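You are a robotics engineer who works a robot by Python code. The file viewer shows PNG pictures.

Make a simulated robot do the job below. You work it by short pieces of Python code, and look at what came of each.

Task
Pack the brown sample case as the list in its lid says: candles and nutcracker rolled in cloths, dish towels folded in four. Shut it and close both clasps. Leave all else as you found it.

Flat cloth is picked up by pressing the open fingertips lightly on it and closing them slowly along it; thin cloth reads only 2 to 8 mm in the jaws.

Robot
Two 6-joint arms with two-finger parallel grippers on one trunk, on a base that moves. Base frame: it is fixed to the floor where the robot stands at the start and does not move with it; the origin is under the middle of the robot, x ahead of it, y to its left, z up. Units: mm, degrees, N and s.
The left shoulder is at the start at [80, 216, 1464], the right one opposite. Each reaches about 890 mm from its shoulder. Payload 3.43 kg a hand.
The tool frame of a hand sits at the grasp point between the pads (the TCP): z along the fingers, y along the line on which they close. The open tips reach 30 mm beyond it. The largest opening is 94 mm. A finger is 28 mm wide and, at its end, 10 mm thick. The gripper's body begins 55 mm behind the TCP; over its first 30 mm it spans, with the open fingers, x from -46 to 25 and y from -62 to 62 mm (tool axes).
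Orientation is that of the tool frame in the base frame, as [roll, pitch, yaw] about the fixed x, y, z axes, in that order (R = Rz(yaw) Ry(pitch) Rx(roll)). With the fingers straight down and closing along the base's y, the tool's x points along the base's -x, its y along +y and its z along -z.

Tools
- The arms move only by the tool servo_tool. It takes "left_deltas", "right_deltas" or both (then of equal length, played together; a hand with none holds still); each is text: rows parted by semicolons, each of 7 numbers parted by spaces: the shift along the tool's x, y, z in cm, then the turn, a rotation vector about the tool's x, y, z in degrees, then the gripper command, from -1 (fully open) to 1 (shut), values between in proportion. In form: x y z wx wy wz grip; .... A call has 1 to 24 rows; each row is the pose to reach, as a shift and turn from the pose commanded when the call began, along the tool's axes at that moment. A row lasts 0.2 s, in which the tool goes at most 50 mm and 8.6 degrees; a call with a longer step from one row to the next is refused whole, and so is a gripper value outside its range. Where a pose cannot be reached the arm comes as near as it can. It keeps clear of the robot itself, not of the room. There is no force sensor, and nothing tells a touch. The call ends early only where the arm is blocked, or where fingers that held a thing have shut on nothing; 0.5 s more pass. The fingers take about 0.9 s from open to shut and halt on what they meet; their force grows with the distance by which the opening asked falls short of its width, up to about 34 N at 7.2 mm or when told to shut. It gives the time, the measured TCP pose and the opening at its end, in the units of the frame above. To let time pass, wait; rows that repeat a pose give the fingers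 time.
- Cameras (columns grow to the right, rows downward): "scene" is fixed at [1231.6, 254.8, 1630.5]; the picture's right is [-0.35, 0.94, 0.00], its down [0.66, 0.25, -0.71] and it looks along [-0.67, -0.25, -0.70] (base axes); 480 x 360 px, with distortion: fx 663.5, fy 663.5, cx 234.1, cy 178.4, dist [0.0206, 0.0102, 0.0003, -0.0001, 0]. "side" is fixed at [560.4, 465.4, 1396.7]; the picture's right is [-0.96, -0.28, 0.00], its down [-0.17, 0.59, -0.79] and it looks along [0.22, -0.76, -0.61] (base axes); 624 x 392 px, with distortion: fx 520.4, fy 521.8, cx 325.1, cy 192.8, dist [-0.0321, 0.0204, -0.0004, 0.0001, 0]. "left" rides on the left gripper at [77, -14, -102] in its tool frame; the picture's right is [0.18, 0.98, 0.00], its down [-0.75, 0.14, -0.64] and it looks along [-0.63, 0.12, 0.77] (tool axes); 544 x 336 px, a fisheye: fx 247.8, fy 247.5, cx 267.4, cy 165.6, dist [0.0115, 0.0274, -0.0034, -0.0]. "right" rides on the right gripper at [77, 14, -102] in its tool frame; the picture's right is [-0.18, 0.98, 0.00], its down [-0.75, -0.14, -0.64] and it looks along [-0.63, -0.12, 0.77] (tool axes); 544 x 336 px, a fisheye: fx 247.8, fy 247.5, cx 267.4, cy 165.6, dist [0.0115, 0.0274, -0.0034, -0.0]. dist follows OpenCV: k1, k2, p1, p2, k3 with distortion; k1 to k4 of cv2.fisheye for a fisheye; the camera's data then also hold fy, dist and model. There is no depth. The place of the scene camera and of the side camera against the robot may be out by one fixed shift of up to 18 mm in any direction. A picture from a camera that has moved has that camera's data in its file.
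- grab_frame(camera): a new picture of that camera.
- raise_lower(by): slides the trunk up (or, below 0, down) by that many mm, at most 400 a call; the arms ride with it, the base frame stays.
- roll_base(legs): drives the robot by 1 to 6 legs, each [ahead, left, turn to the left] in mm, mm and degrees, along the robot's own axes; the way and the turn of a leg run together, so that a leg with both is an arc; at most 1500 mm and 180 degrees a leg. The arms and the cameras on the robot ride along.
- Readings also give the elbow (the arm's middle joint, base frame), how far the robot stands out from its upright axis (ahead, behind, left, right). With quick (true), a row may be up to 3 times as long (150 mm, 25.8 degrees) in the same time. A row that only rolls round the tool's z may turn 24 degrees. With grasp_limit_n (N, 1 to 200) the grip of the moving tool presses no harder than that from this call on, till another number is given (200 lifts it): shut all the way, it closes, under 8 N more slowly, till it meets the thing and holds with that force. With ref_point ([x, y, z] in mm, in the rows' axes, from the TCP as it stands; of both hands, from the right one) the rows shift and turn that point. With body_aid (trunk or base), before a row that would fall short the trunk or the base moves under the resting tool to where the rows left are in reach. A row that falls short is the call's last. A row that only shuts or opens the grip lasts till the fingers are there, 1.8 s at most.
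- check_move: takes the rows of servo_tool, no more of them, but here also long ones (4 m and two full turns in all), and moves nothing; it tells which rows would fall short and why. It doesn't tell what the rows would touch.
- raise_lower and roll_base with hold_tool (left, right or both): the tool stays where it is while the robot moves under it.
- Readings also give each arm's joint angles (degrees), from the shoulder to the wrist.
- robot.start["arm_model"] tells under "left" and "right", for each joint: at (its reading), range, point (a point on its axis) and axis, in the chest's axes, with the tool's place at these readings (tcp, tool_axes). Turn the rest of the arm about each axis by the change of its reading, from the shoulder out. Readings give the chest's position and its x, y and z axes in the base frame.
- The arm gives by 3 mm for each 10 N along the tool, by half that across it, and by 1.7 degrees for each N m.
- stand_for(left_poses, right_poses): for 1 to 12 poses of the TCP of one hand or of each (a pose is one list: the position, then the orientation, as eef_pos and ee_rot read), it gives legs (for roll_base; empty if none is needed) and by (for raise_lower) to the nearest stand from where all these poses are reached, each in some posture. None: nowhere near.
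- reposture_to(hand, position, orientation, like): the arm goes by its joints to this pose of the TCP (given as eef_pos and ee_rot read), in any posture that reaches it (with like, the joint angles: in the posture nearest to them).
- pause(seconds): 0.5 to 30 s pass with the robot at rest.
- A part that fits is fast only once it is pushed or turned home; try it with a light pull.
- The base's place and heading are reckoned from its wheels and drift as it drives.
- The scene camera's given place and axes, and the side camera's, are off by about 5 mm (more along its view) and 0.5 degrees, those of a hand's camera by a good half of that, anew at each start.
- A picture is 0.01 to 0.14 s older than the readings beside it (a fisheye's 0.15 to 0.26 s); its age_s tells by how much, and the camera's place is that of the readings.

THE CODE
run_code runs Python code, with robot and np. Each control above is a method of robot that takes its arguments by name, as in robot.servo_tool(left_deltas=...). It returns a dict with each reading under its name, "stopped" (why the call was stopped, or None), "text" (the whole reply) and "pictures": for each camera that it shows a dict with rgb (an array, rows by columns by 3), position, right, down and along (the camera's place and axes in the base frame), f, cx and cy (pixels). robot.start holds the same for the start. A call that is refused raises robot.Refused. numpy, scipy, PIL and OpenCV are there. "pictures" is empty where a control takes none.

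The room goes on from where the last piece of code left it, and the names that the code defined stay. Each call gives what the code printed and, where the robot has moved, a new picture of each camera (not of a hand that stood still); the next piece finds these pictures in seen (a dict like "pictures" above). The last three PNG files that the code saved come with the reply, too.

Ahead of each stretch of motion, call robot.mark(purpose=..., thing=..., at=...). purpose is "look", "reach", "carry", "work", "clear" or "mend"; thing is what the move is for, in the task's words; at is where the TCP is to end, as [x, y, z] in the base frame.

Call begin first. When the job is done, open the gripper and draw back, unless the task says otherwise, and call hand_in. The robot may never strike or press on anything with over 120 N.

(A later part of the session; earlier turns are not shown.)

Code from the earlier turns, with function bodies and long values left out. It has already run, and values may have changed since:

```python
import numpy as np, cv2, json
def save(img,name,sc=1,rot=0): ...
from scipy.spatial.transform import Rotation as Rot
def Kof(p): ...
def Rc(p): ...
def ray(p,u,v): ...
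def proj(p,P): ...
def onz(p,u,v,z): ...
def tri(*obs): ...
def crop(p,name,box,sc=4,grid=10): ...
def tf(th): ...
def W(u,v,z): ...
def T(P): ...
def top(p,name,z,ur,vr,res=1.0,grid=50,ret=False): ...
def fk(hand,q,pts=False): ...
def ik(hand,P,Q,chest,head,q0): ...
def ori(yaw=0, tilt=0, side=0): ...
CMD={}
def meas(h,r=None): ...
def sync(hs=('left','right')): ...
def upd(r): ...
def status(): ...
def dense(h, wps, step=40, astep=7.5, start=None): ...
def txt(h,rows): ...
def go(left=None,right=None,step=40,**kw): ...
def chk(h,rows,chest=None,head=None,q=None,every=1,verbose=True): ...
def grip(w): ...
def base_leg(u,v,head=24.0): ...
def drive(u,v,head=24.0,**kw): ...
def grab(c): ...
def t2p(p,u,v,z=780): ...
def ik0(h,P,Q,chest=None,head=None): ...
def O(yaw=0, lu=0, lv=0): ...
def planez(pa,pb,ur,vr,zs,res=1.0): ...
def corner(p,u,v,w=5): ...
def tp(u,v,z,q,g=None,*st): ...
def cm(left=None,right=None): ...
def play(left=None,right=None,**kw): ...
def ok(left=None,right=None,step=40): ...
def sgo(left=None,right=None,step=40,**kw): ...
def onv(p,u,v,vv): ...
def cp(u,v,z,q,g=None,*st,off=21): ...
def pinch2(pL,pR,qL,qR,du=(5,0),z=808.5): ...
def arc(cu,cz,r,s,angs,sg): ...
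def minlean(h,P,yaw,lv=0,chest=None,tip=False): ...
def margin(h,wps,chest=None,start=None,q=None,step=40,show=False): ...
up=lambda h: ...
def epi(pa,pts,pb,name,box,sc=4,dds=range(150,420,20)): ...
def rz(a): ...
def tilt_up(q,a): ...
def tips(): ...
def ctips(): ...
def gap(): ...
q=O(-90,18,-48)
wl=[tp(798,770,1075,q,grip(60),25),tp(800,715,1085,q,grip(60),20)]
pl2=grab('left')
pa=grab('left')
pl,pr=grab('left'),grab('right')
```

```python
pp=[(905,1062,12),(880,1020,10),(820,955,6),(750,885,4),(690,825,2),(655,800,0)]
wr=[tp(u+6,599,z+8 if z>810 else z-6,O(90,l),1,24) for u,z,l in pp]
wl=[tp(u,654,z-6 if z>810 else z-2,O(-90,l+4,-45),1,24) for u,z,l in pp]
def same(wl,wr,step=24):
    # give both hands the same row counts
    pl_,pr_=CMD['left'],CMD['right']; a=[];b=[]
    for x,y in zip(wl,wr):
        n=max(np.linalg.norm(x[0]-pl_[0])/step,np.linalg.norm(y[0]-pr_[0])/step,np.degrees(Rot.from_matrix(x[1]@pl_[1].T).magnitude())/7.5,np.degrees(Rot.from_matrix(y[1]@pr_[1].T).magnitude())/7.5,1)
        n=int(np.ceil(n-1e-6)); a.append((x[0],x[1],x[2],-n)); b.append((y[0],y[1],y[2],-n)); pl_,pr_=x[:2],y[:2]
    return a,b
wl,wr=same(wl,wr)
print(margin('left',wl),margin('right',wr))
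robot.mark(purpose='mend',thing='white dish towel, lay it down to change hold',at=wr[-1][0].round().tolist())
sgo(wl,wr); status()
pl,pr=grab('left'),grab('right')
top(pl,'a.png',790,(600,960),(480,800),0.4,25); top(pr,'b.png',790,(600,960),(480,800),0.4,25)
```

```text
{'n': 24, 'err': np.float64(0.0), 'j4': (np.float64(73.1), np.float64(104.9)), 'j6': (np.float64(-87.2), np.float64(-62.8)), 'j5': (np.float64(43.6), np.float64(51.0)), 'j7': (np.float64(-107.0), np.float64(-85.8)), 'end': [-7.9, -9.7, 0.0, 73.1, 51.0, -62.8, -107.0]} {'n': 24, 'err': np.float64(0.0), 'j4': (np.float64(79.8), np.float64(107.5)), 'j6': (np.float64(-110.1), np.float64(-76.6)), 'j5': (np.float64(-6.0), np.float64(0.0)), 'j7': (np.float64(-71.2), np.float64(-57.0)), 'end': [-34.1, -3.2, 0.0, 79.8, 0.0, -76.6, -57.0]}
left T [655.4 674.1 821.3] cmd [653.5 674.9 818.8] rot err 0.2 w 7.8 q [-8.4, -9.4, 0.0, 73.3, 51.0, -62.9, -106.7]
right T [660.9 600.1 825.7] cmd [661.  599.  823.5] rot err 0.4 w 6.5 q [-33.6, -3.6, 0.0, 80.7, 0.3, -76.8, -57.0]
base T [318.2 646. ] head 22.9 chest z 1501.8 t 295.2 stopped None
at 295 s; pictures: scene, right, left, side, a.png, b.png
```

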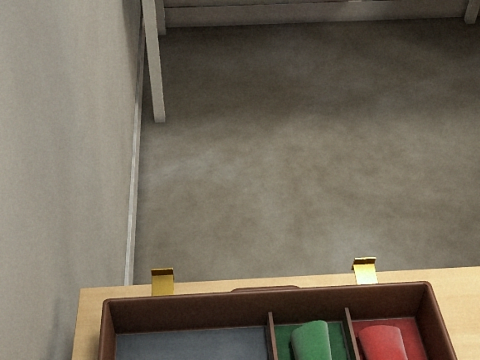

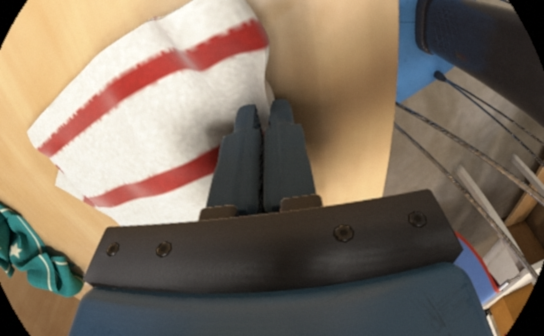

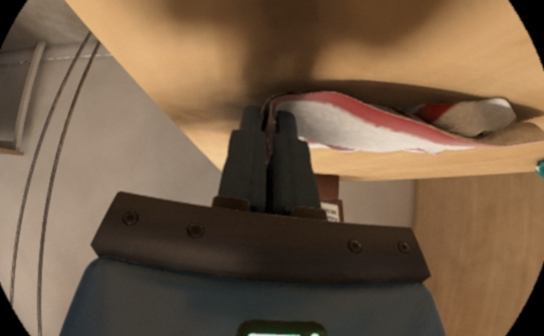

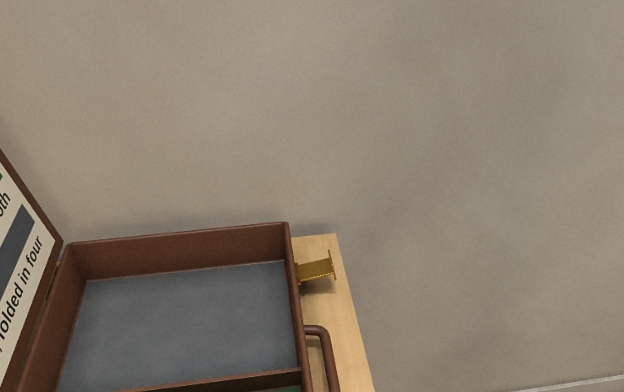

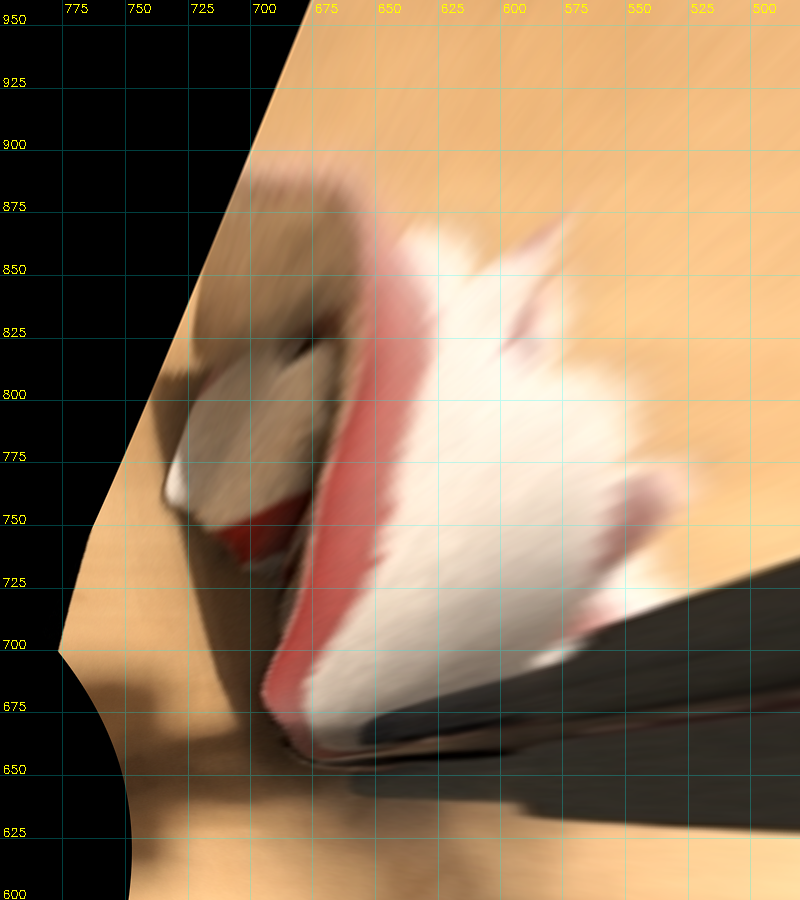

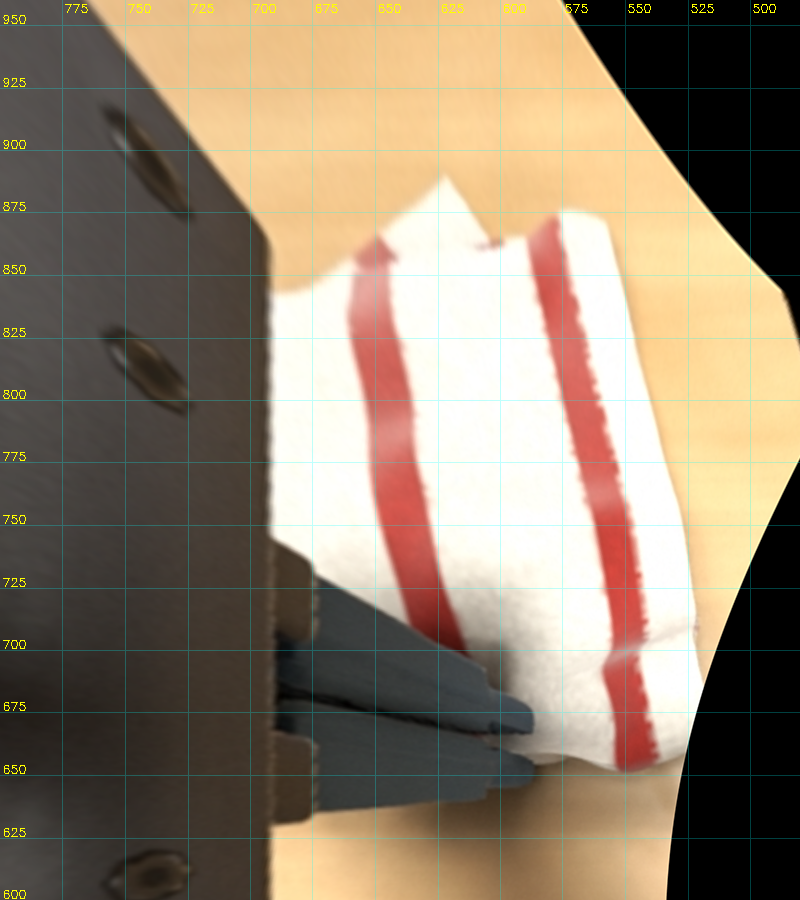

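```python
robot.mark(purpose='mend',thing='white dish towel, let go and find its corners',at=W(750,500,980).round().tolist())
wl=[(None,None,grip(26),-1),tp(650,690,840,O(-90,4,-42),grip(40),-2),tp(740,760,930,O(-90,4,-8),-1,25)]
wr=[(None,None,grip(26),-1),tp(655,595,840,O(90,0),grip(40),-2),tp(740,500,950,O(90,2),-1,25)]
sgo(wl,wr)
pl,pr=grab('left'),grab('right')
top(pl,'a.png',795,(600,960),(470,810),0.36,25); top(pr,'b.png',795,(600,960),(470,810),0.36,25)
```

```text
at 298 s; pictures: scene, right, left, side, a.png, b.png
```

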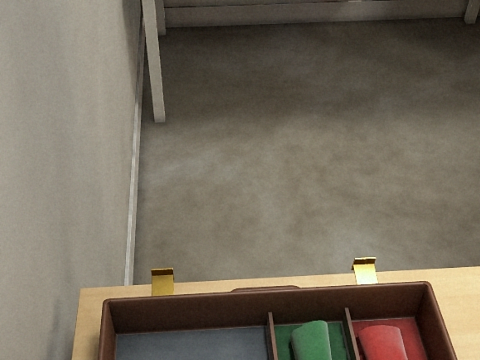

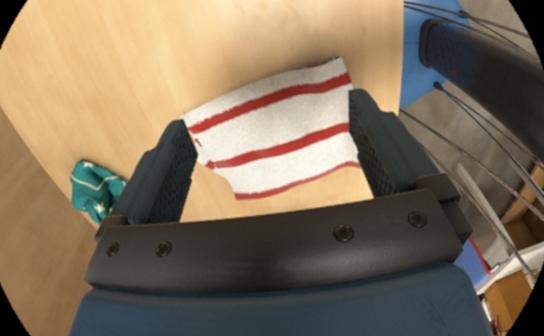

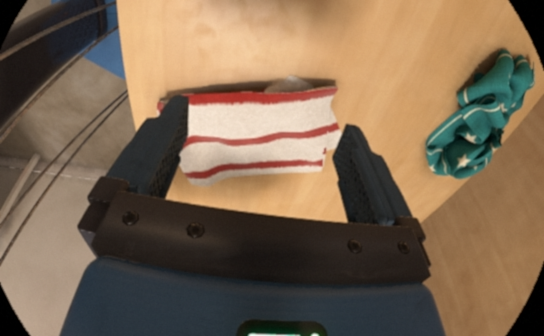

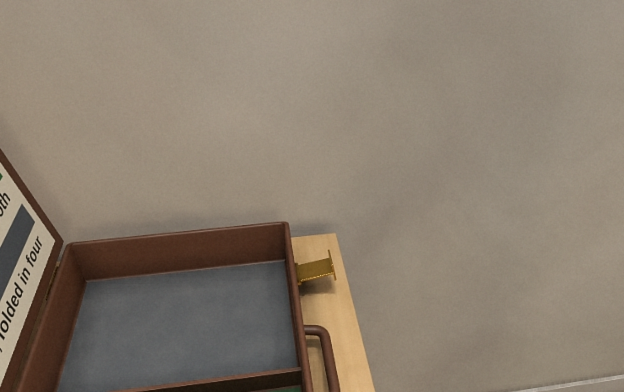

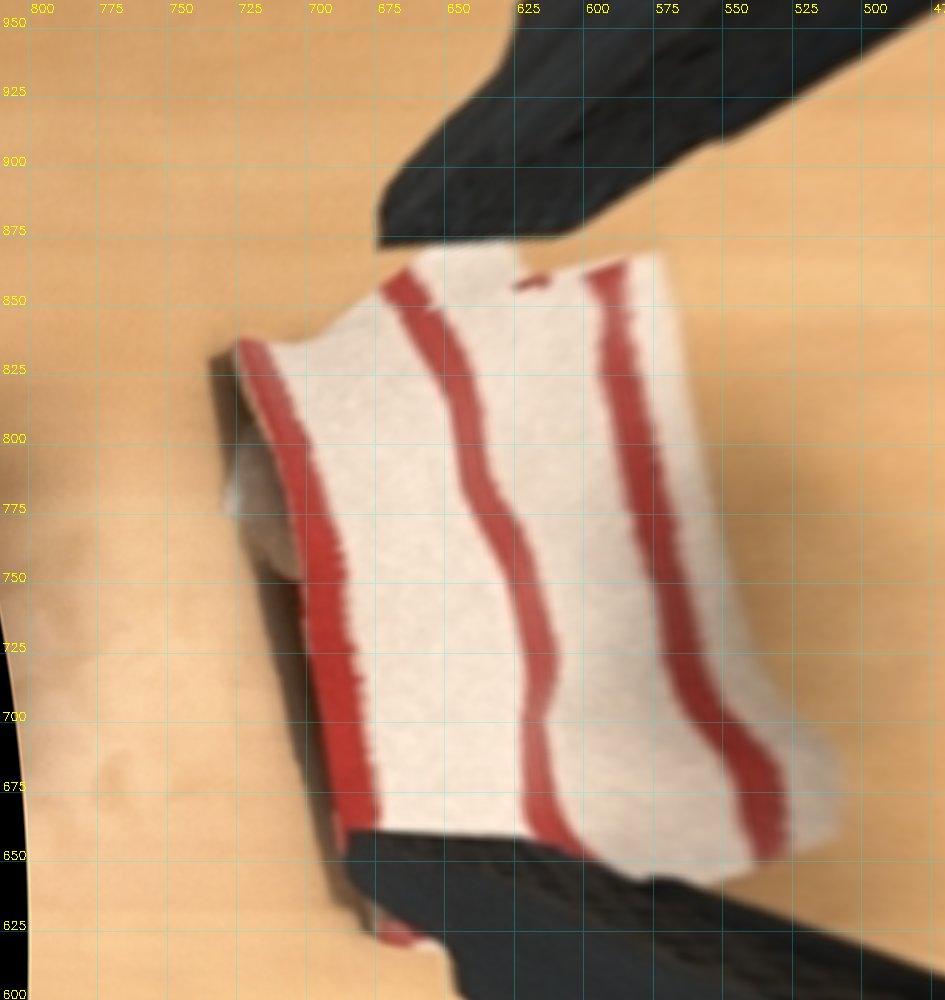

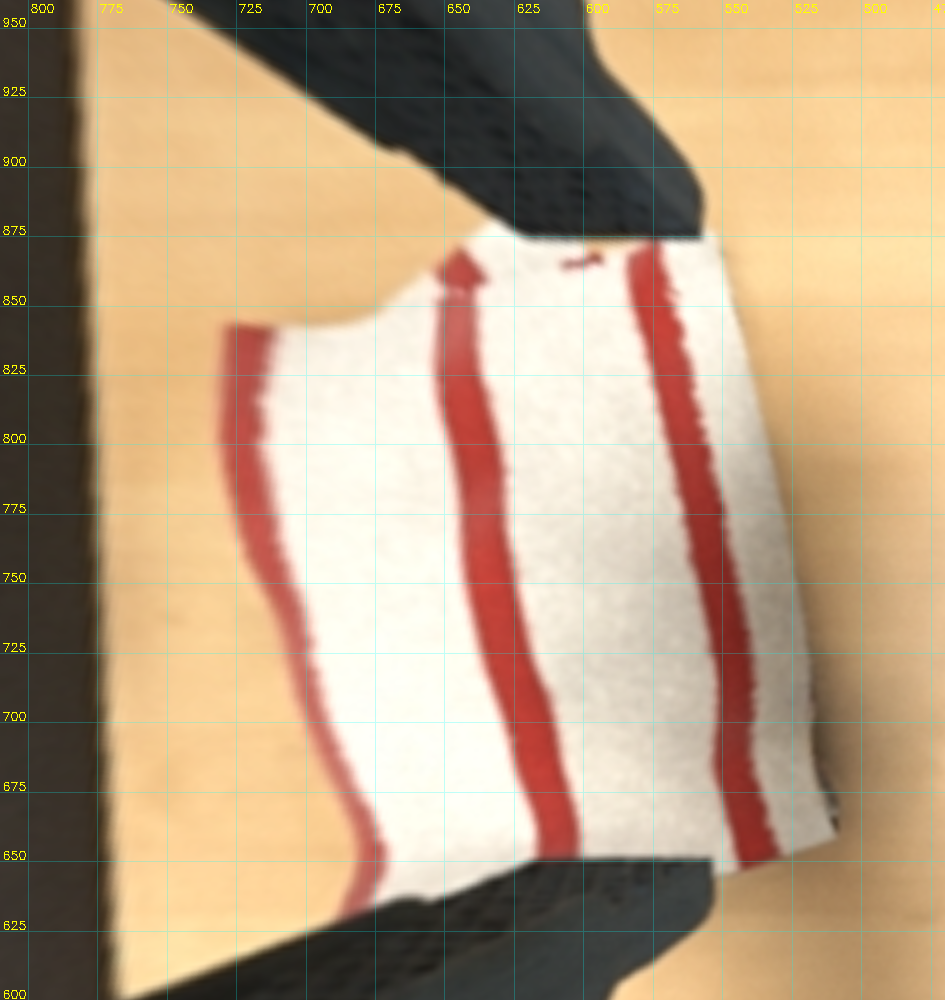

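```python
upd(robot.raise_lower(by=-95)); sync()
robot.mark(purpose='mend',thing='white dish towel, take its top corner',at=W(853,574,812).round().tolist())
sgo(right=[(W(852,570,858),O(145),grip(34),30)])
pr=grab('right'); top(pr,'a.png',790,(760,940),(490,690),0.2,25); crop(pr,'b.png',(130,0,430,230),3.5)
```

```text
at 302 s; pictures: scene, right, left, side, a.png, b.png
```

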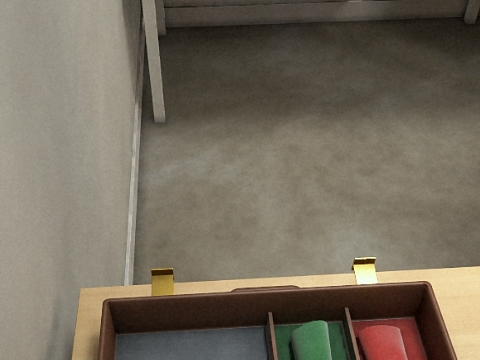

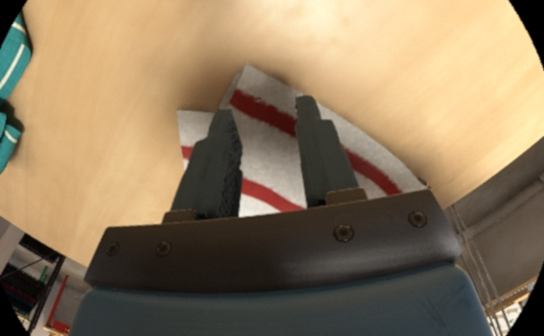

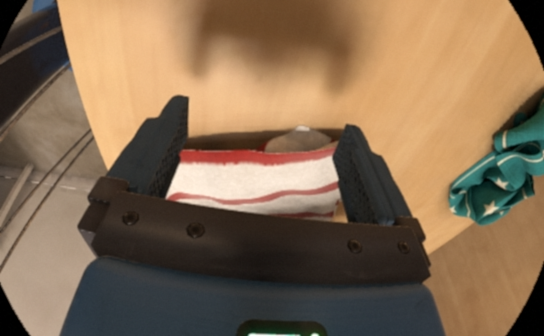

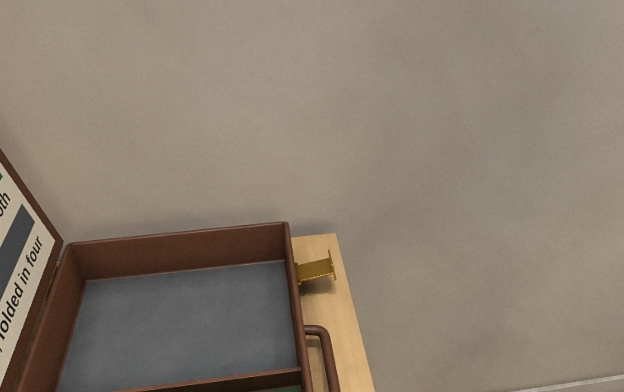

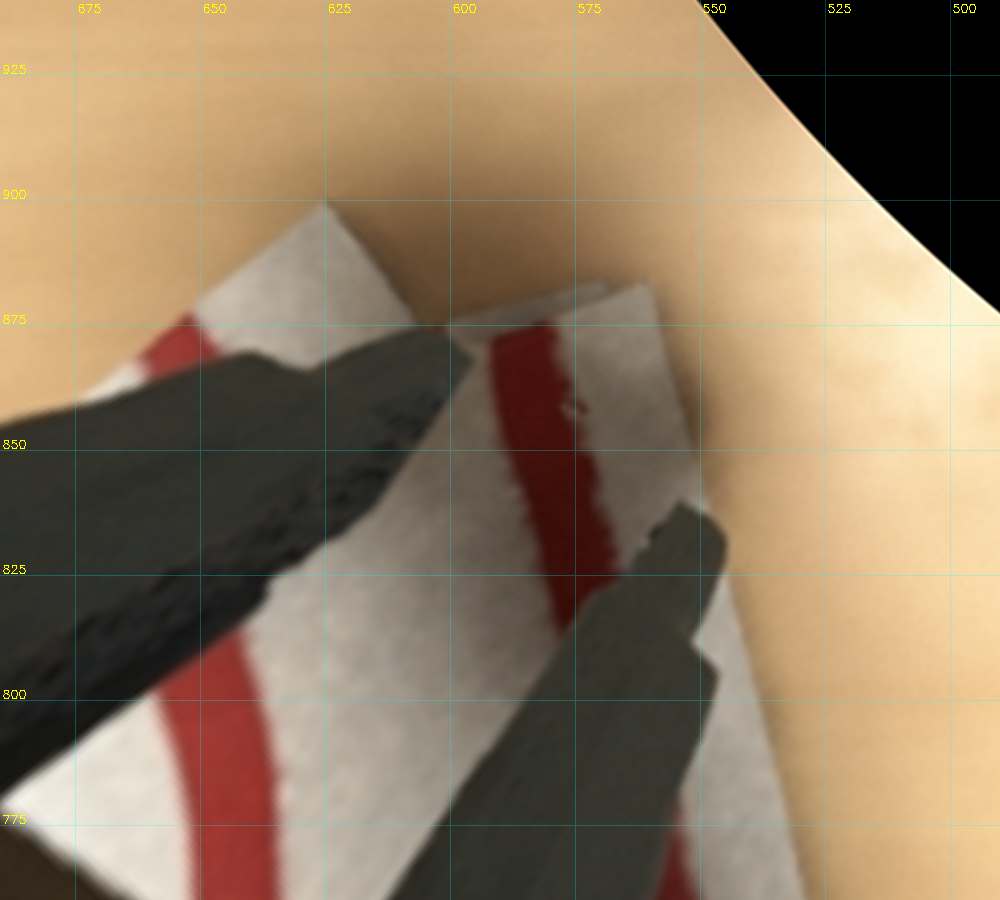

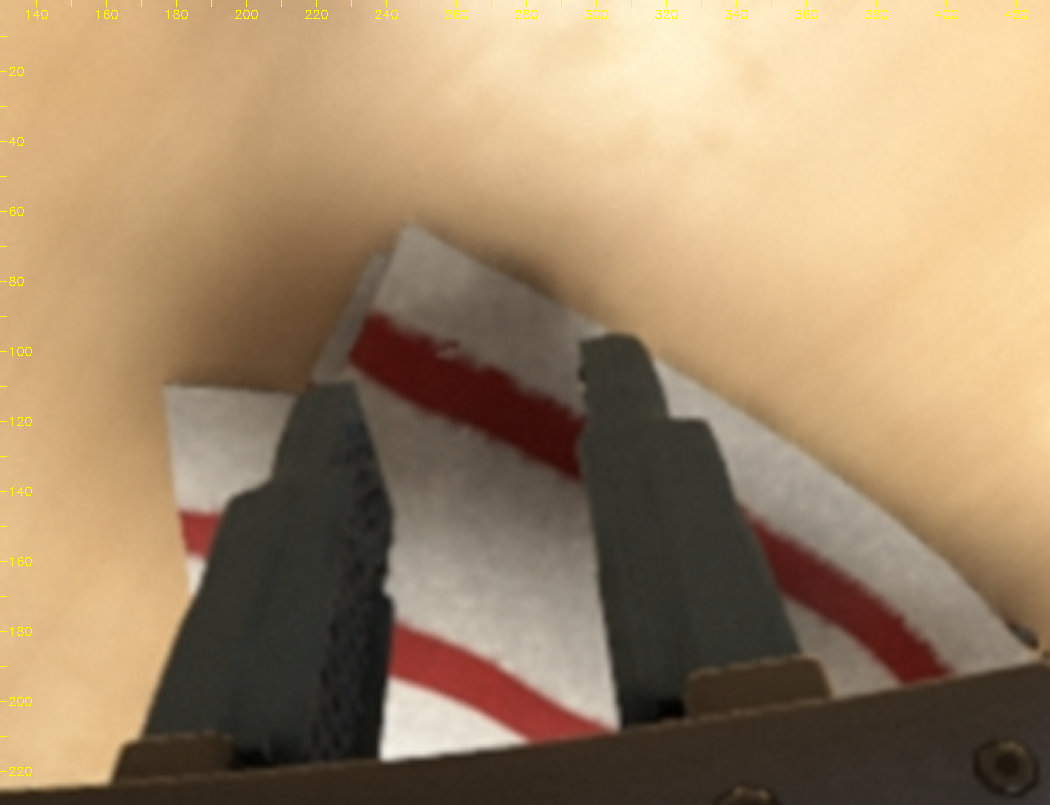

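```python
status()
pr=grab('right'); pl=grab('left'); ps=grab('side')
save(pr,'r.png') if False else None
```

```text
left T [738.6 763.7 865.2] cmd [738.1 763.5 865.9] rot err 0.0 w 93.9 q [-11.0, -4.2, 0.0, 105.4, 7.0, -95.6, -77.6]
right T [852.2 570.3 857.4] cmd [852. 570. 858.] rot err 0.4 w 34.2 q [-18.2, 20.0, 0.0, 73.8, -0.1, -93.9, -127.7]
base T [318.2 646. ] head 22.9 chest z 1407.0 t 301.8 stopped None
at 302 s; pictures: none, as the robot has not moved
```

```python
save(pr['rgb'],'r.png',2); save(pl['rgb'],'l.png',2); save(ps['rgb'],'s.png',2)
```

```text
at 302 s; pictures: r.png, l.png, s.png
```

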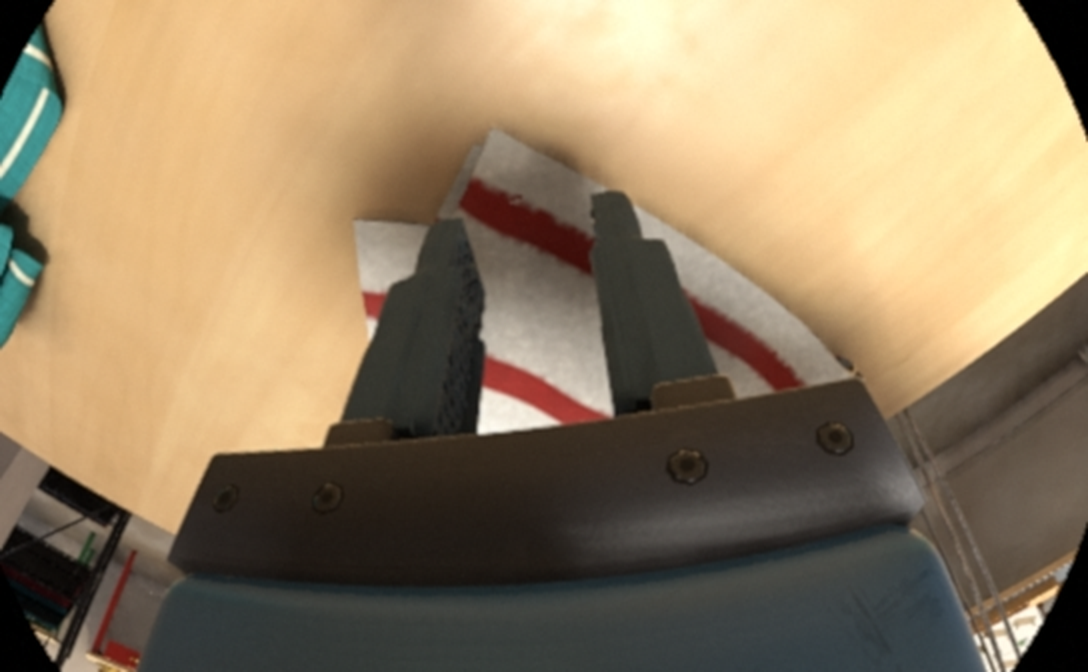

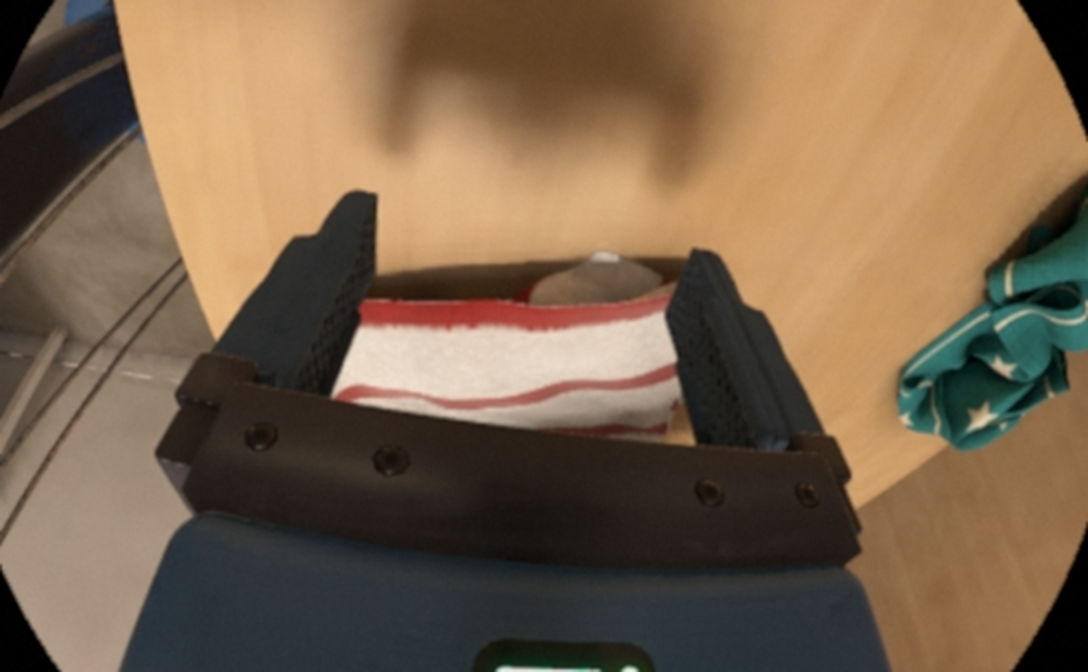

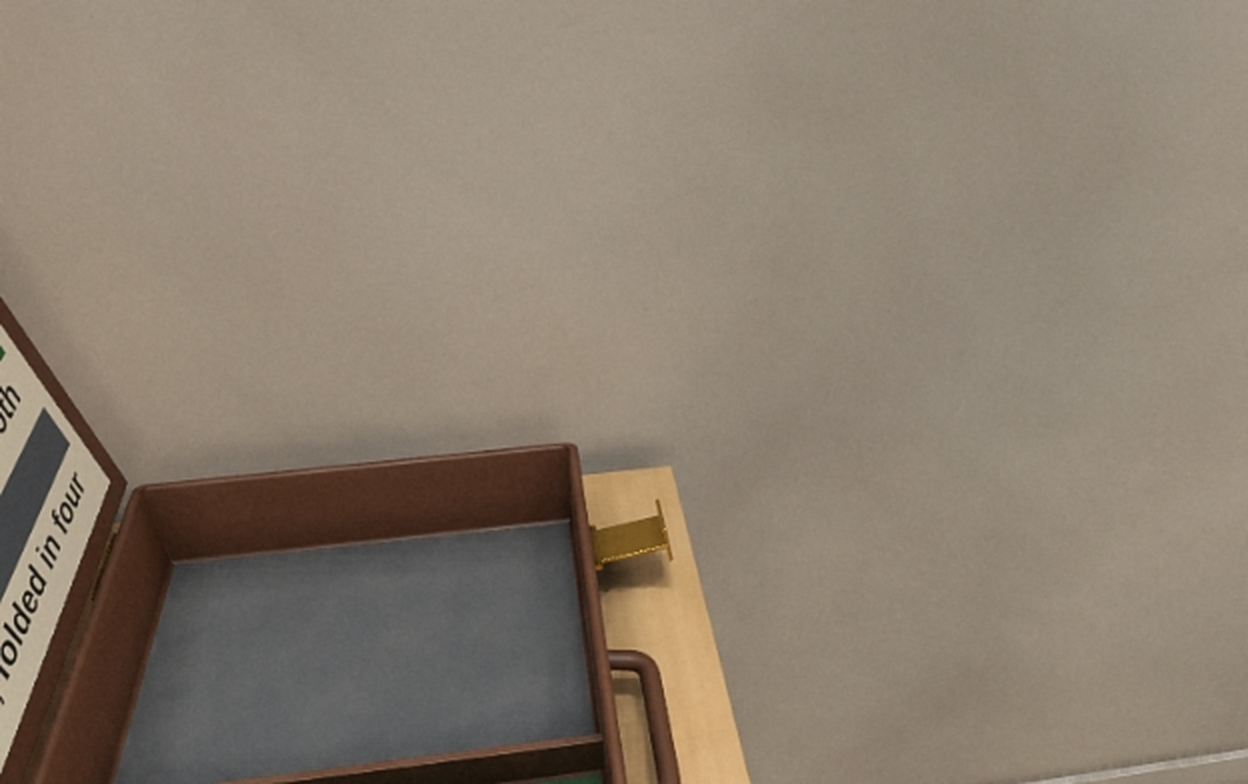

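```python
top(pr,'rt.png',790,(700,960),(440,760),res=0.4)
top(pl,'lt.png',790,(560,960),(440,900),res=0.5)
sc=grab('scene'); save(sc['rgb'],'sc.png',2)
```

```text
at 302 s; pictures: rt.png, lt.png, sc.png
```

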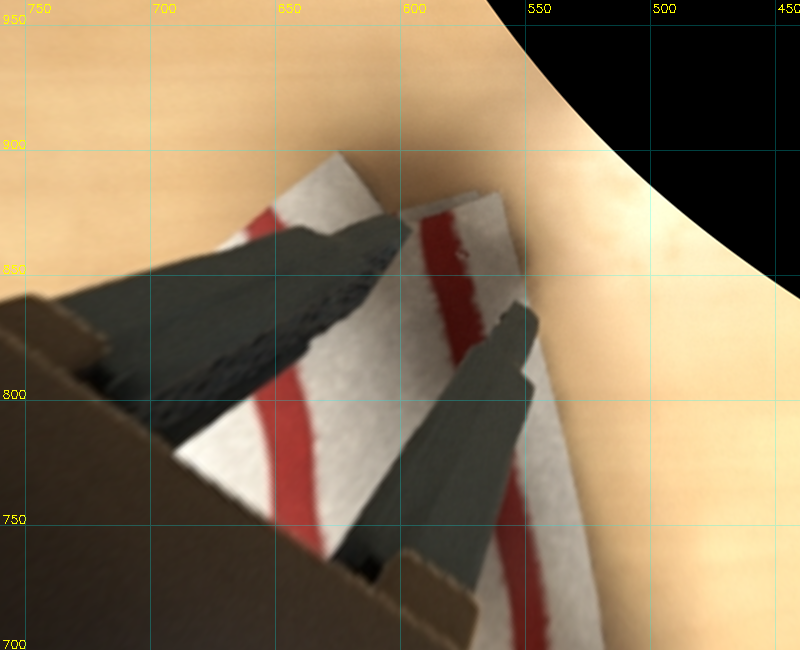

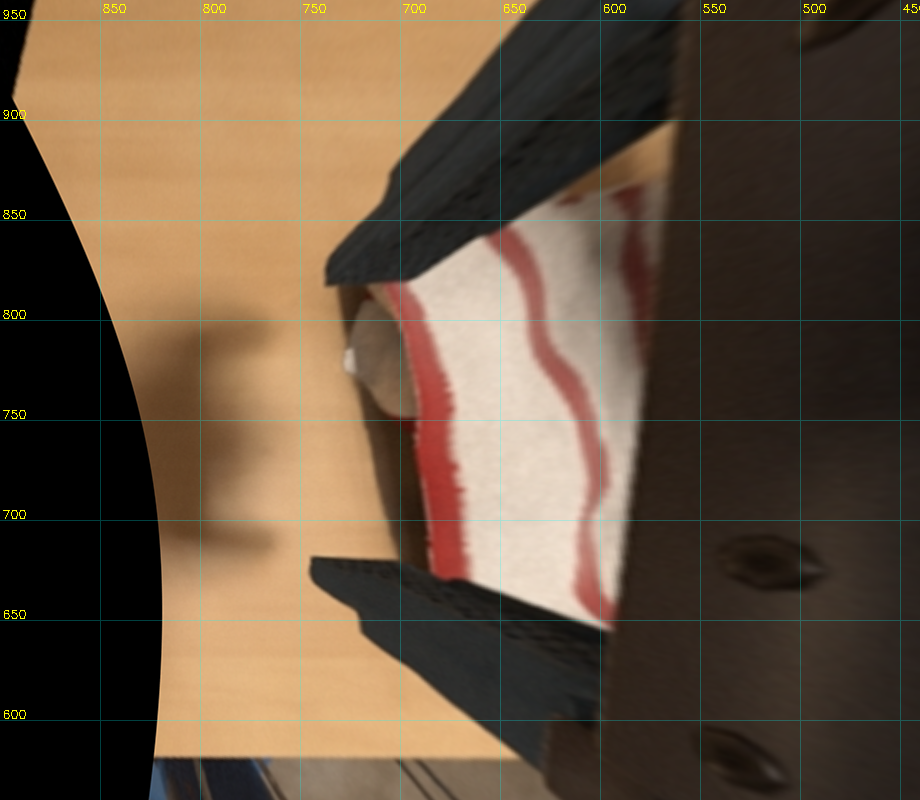

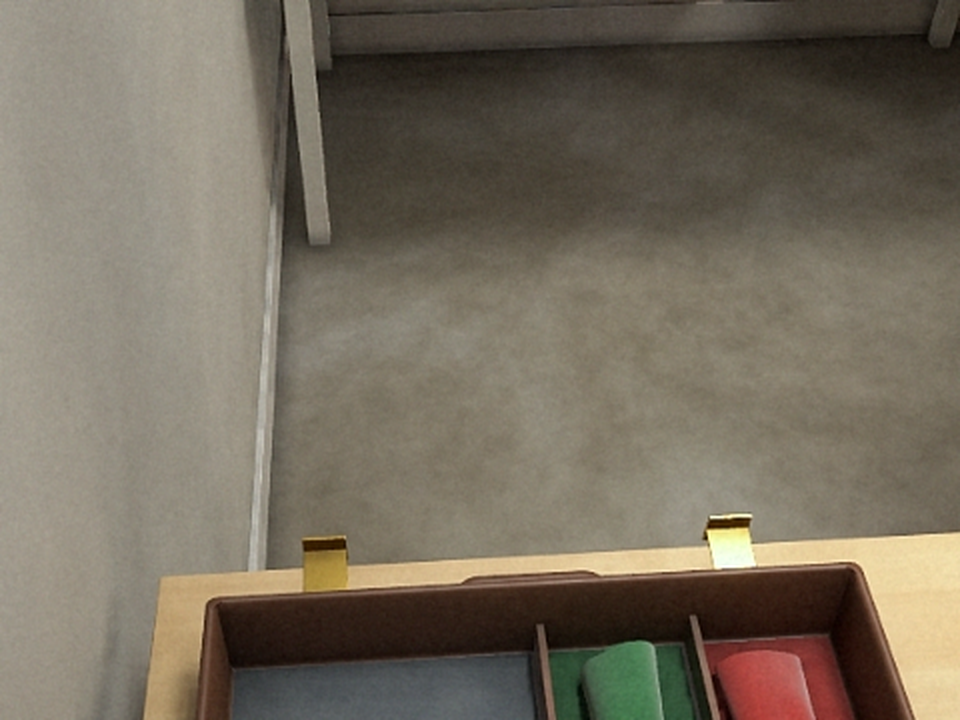

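```python
crop(pr,'rc.png',(160,50,330,150),sc=7)
crop(pl,'lc.png',(170,110,360,230),sc=6)
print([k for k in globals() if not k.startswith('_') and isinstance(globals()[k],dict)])
```

```text
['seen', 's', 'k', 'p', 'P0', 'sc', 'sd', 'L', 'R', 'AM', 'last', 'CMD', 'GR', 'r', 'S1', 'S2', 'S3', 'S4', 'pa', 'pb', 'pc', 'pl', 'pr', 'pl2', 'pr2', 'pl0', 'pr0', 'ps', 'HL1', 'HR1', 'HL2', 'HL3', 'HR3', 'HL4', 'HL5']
at 302 s; pictures: rc.png, lc.png
```

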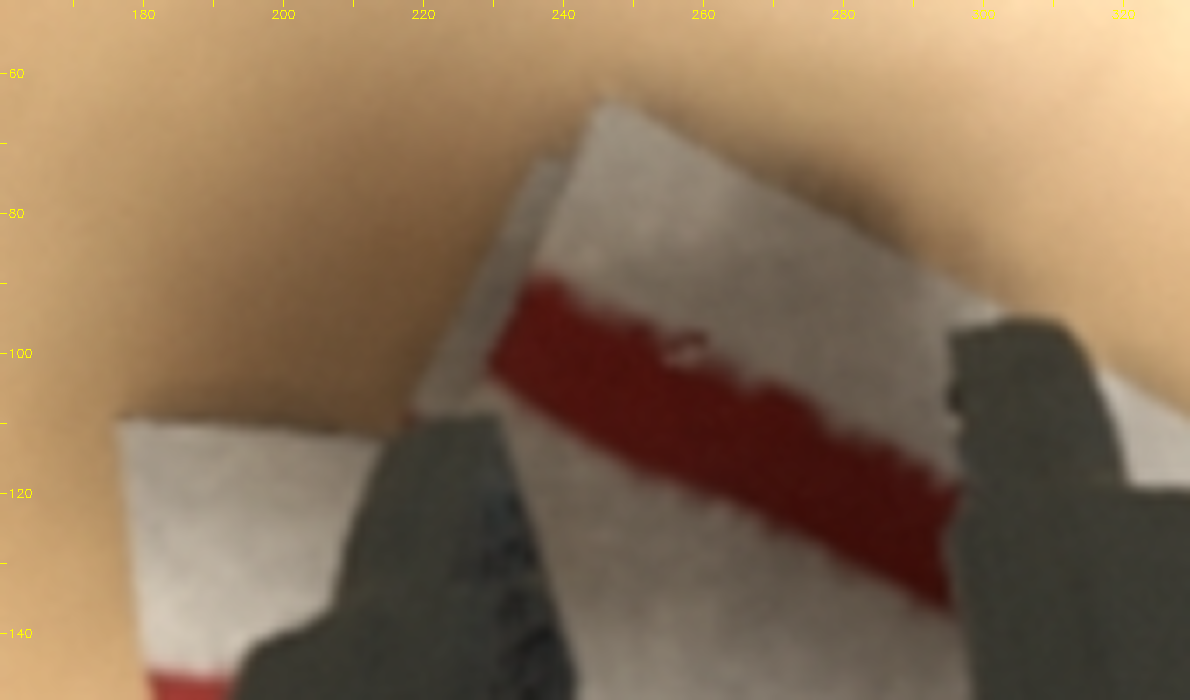

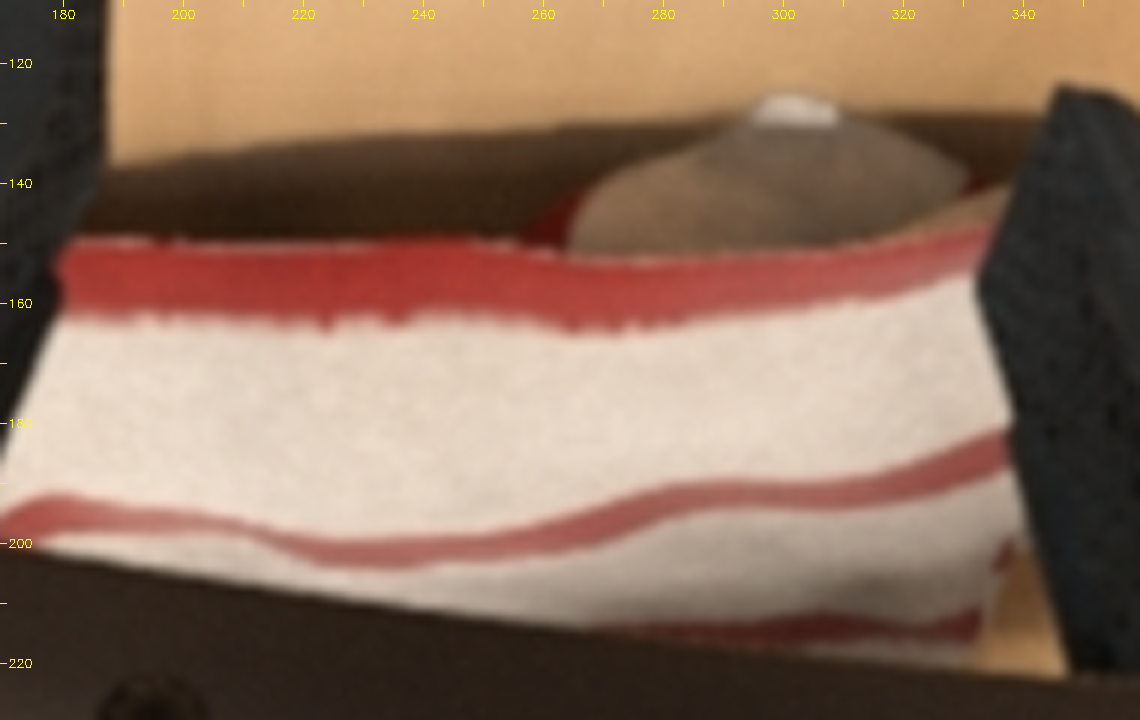

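```python
a_=np.array([np.cos(np.radians(14)),np.sin(np.radians(14))]); b_=np.array([-a_[1],a_[0]])
pR=np.array([884,560])+19*b_-15*a_
print(pR)
qR=O(104,-2.5,-0.6); qL=O(-76,0,0)
wr=[(W(pR[0],pR[1],850),qR,grip(42))]
wl=[(W(824,712,862),qL,grip(36))]
print(ok(wl,wr)); print(margin('left',wl)); print(margin('right',wr))
wl2=[(W(828,700,812),qL,grip(36))]; wr2=[(W(pR[0],pR[1],812),qR,grip(42))]
print(ok(wl2,wr2))
```

```text
[864.84904809 574.80679037]
True
{'n': 3, 'err': np.float64(0.0), 'j4': (np.float64(82.7), np.float64(99.3)), 'j6': (np.float64(-97.1), np.float64(-96.5)), 'j5': (np.float64(0.0), np.float64(4.3)), 'j7': (np.float64(-70.1), np.float64(-56.9)), 'end': [-18.0, 14.3, 0.0, 82.7, 0.0, -97.0, -56.9]}
{'n': 6, 'err': np.float64(0.0), 'j4': (np.float64(65.3), np.float64(72.3)), 'j6': (np.float64(-93.5), np.float64(-92.4)), 'j5': (np.float64(-0.1), np.float64(0.2)), 'j7': (np.float64(-120.7), np.float64(-86.6)), 'end': [-18.5, 24.5, 0.0, 65.3, 0.2, -92.4, -86.6]}
True
at 302 s; pictures: scene, side
```

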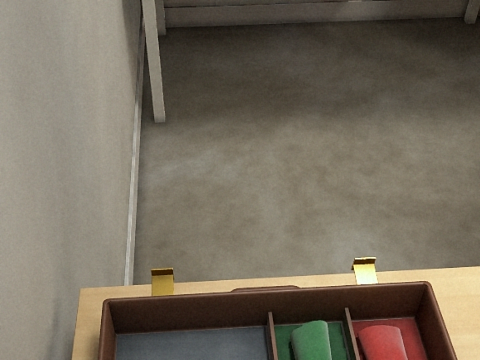

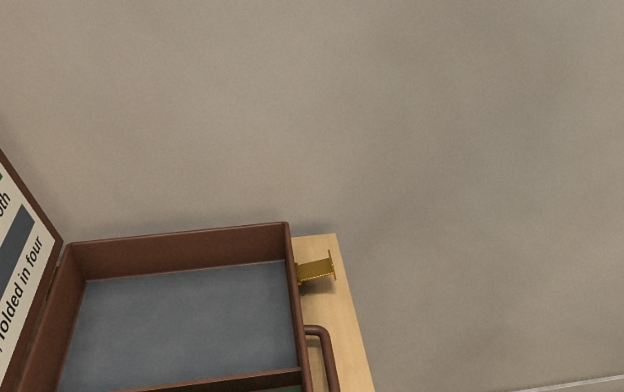

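```python
robot.mark(purpose='mend',thing='white dish towel',at=W(pR[0],pR[1],850).tolist())
wl=[(W(822,716,866),O(-76,0,-5),grip(36))]
a,b=same(wl,wr)
sgo(a,b); status()
pr=grab('right'); pl=grab('left')
top(pr,'rt.png',786,(760,960),(480,760),res=0.35)
top(pl,'lt.png',795,(720,940),(560,820),res=0.35)
save(pl['rgb'],'l.png',2)
```

```text
left T [821.8 715.9 865.6] cmd [822. 716. 866.] rot err 0.1 w 36.3 q [-15.8, 13.2, 0.0, 84.8, 4.9, -96.5, -58.9]
right T [864.8 574.5 849.1] cmd [864.8 574.8 850. ] rot err 0.2 w 42.1 q [-18.1, 24.3, 0.0, 65.5, 0.1, -92.4, -86.4]
base T [318.1 646.1] head 22.9 chest z 1407.0 t 303.8 stopped None
at 304 s; pictures: scene, right, left, side, rt.png, lt.png, l.png
```

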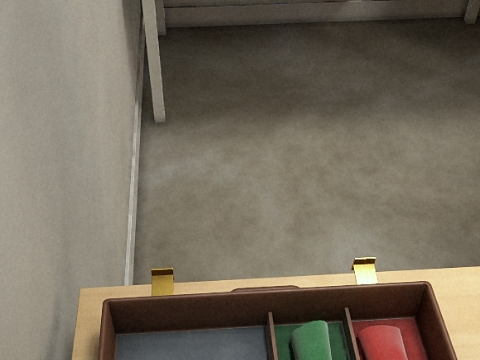

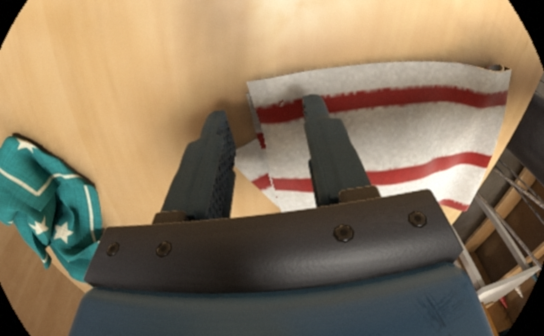

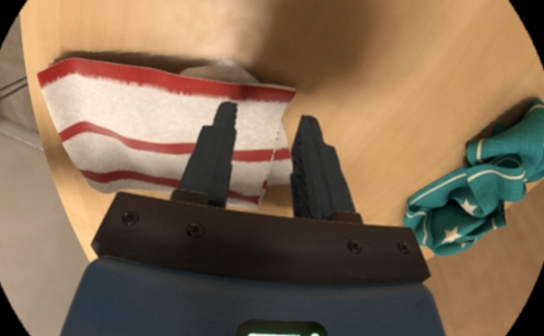

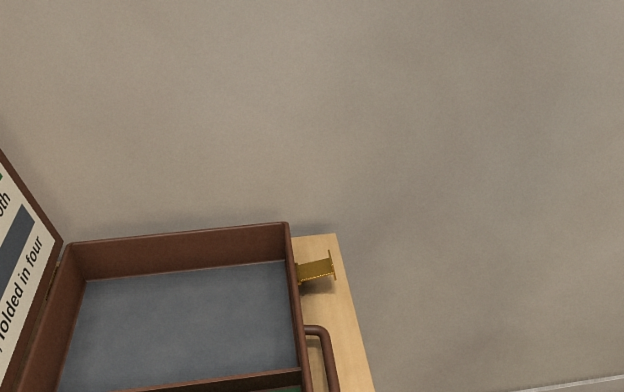

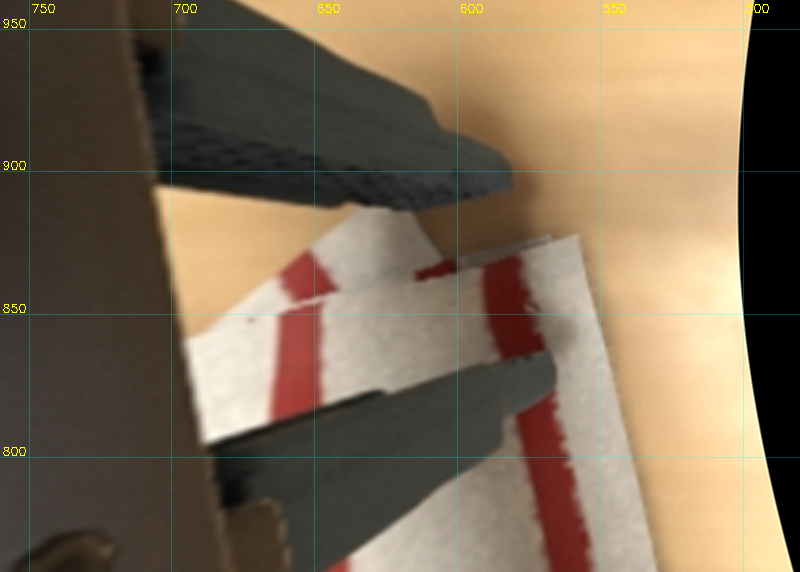

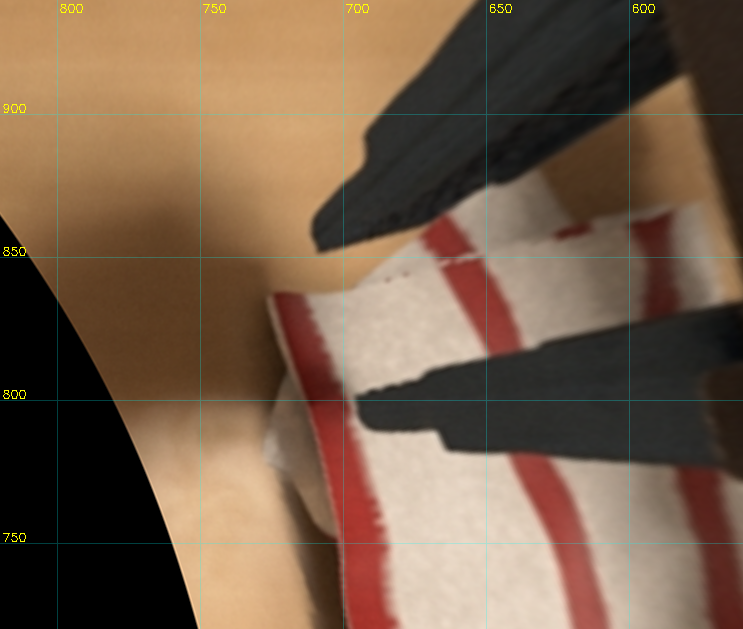

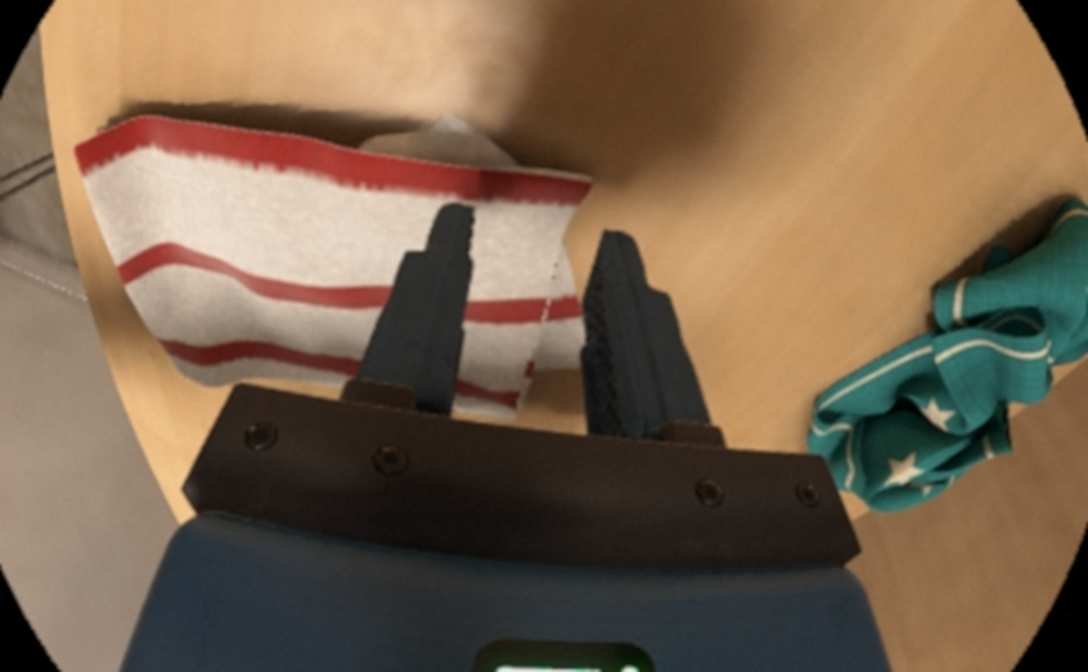

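```python
crop(pl,'lc.png',(200,50,330,220),sc=6)
crop(pr,'rc.png',(200,60,340,215),sc=6)
print(tri((pr,247,81.5),(pl,259,205.5)), T(tri((pr,247,81.5),(pl,259,205.5))[0]))
for z in (783,788,795,800): print(z,T(onz(pl,296,89.5,z)),T(onz(pr,247,81.5,z)))
```

```text
(array([573.3, 869.2, 777.6]), [[0.4, -0.1], [0.2, 0.1]]) [877.27110103 560.87159431 777.6       ]
783 [840.49189425 721.06308004 783.        ] [877.44886507 559.03499493 783.        ]
788 [839.04500856 723.17081198 788.        ] [877.35480201 557.22129775 788.        ]
795 [837.0193686  726.12163669 795.        ] [877.22311372 554.68212171 795.        ]
800 [835.57248291 728.22936863 800.        ] [877.12905066 552.86842453 800.        ]
at 304 s; pictures: lc.png, rc.png
```

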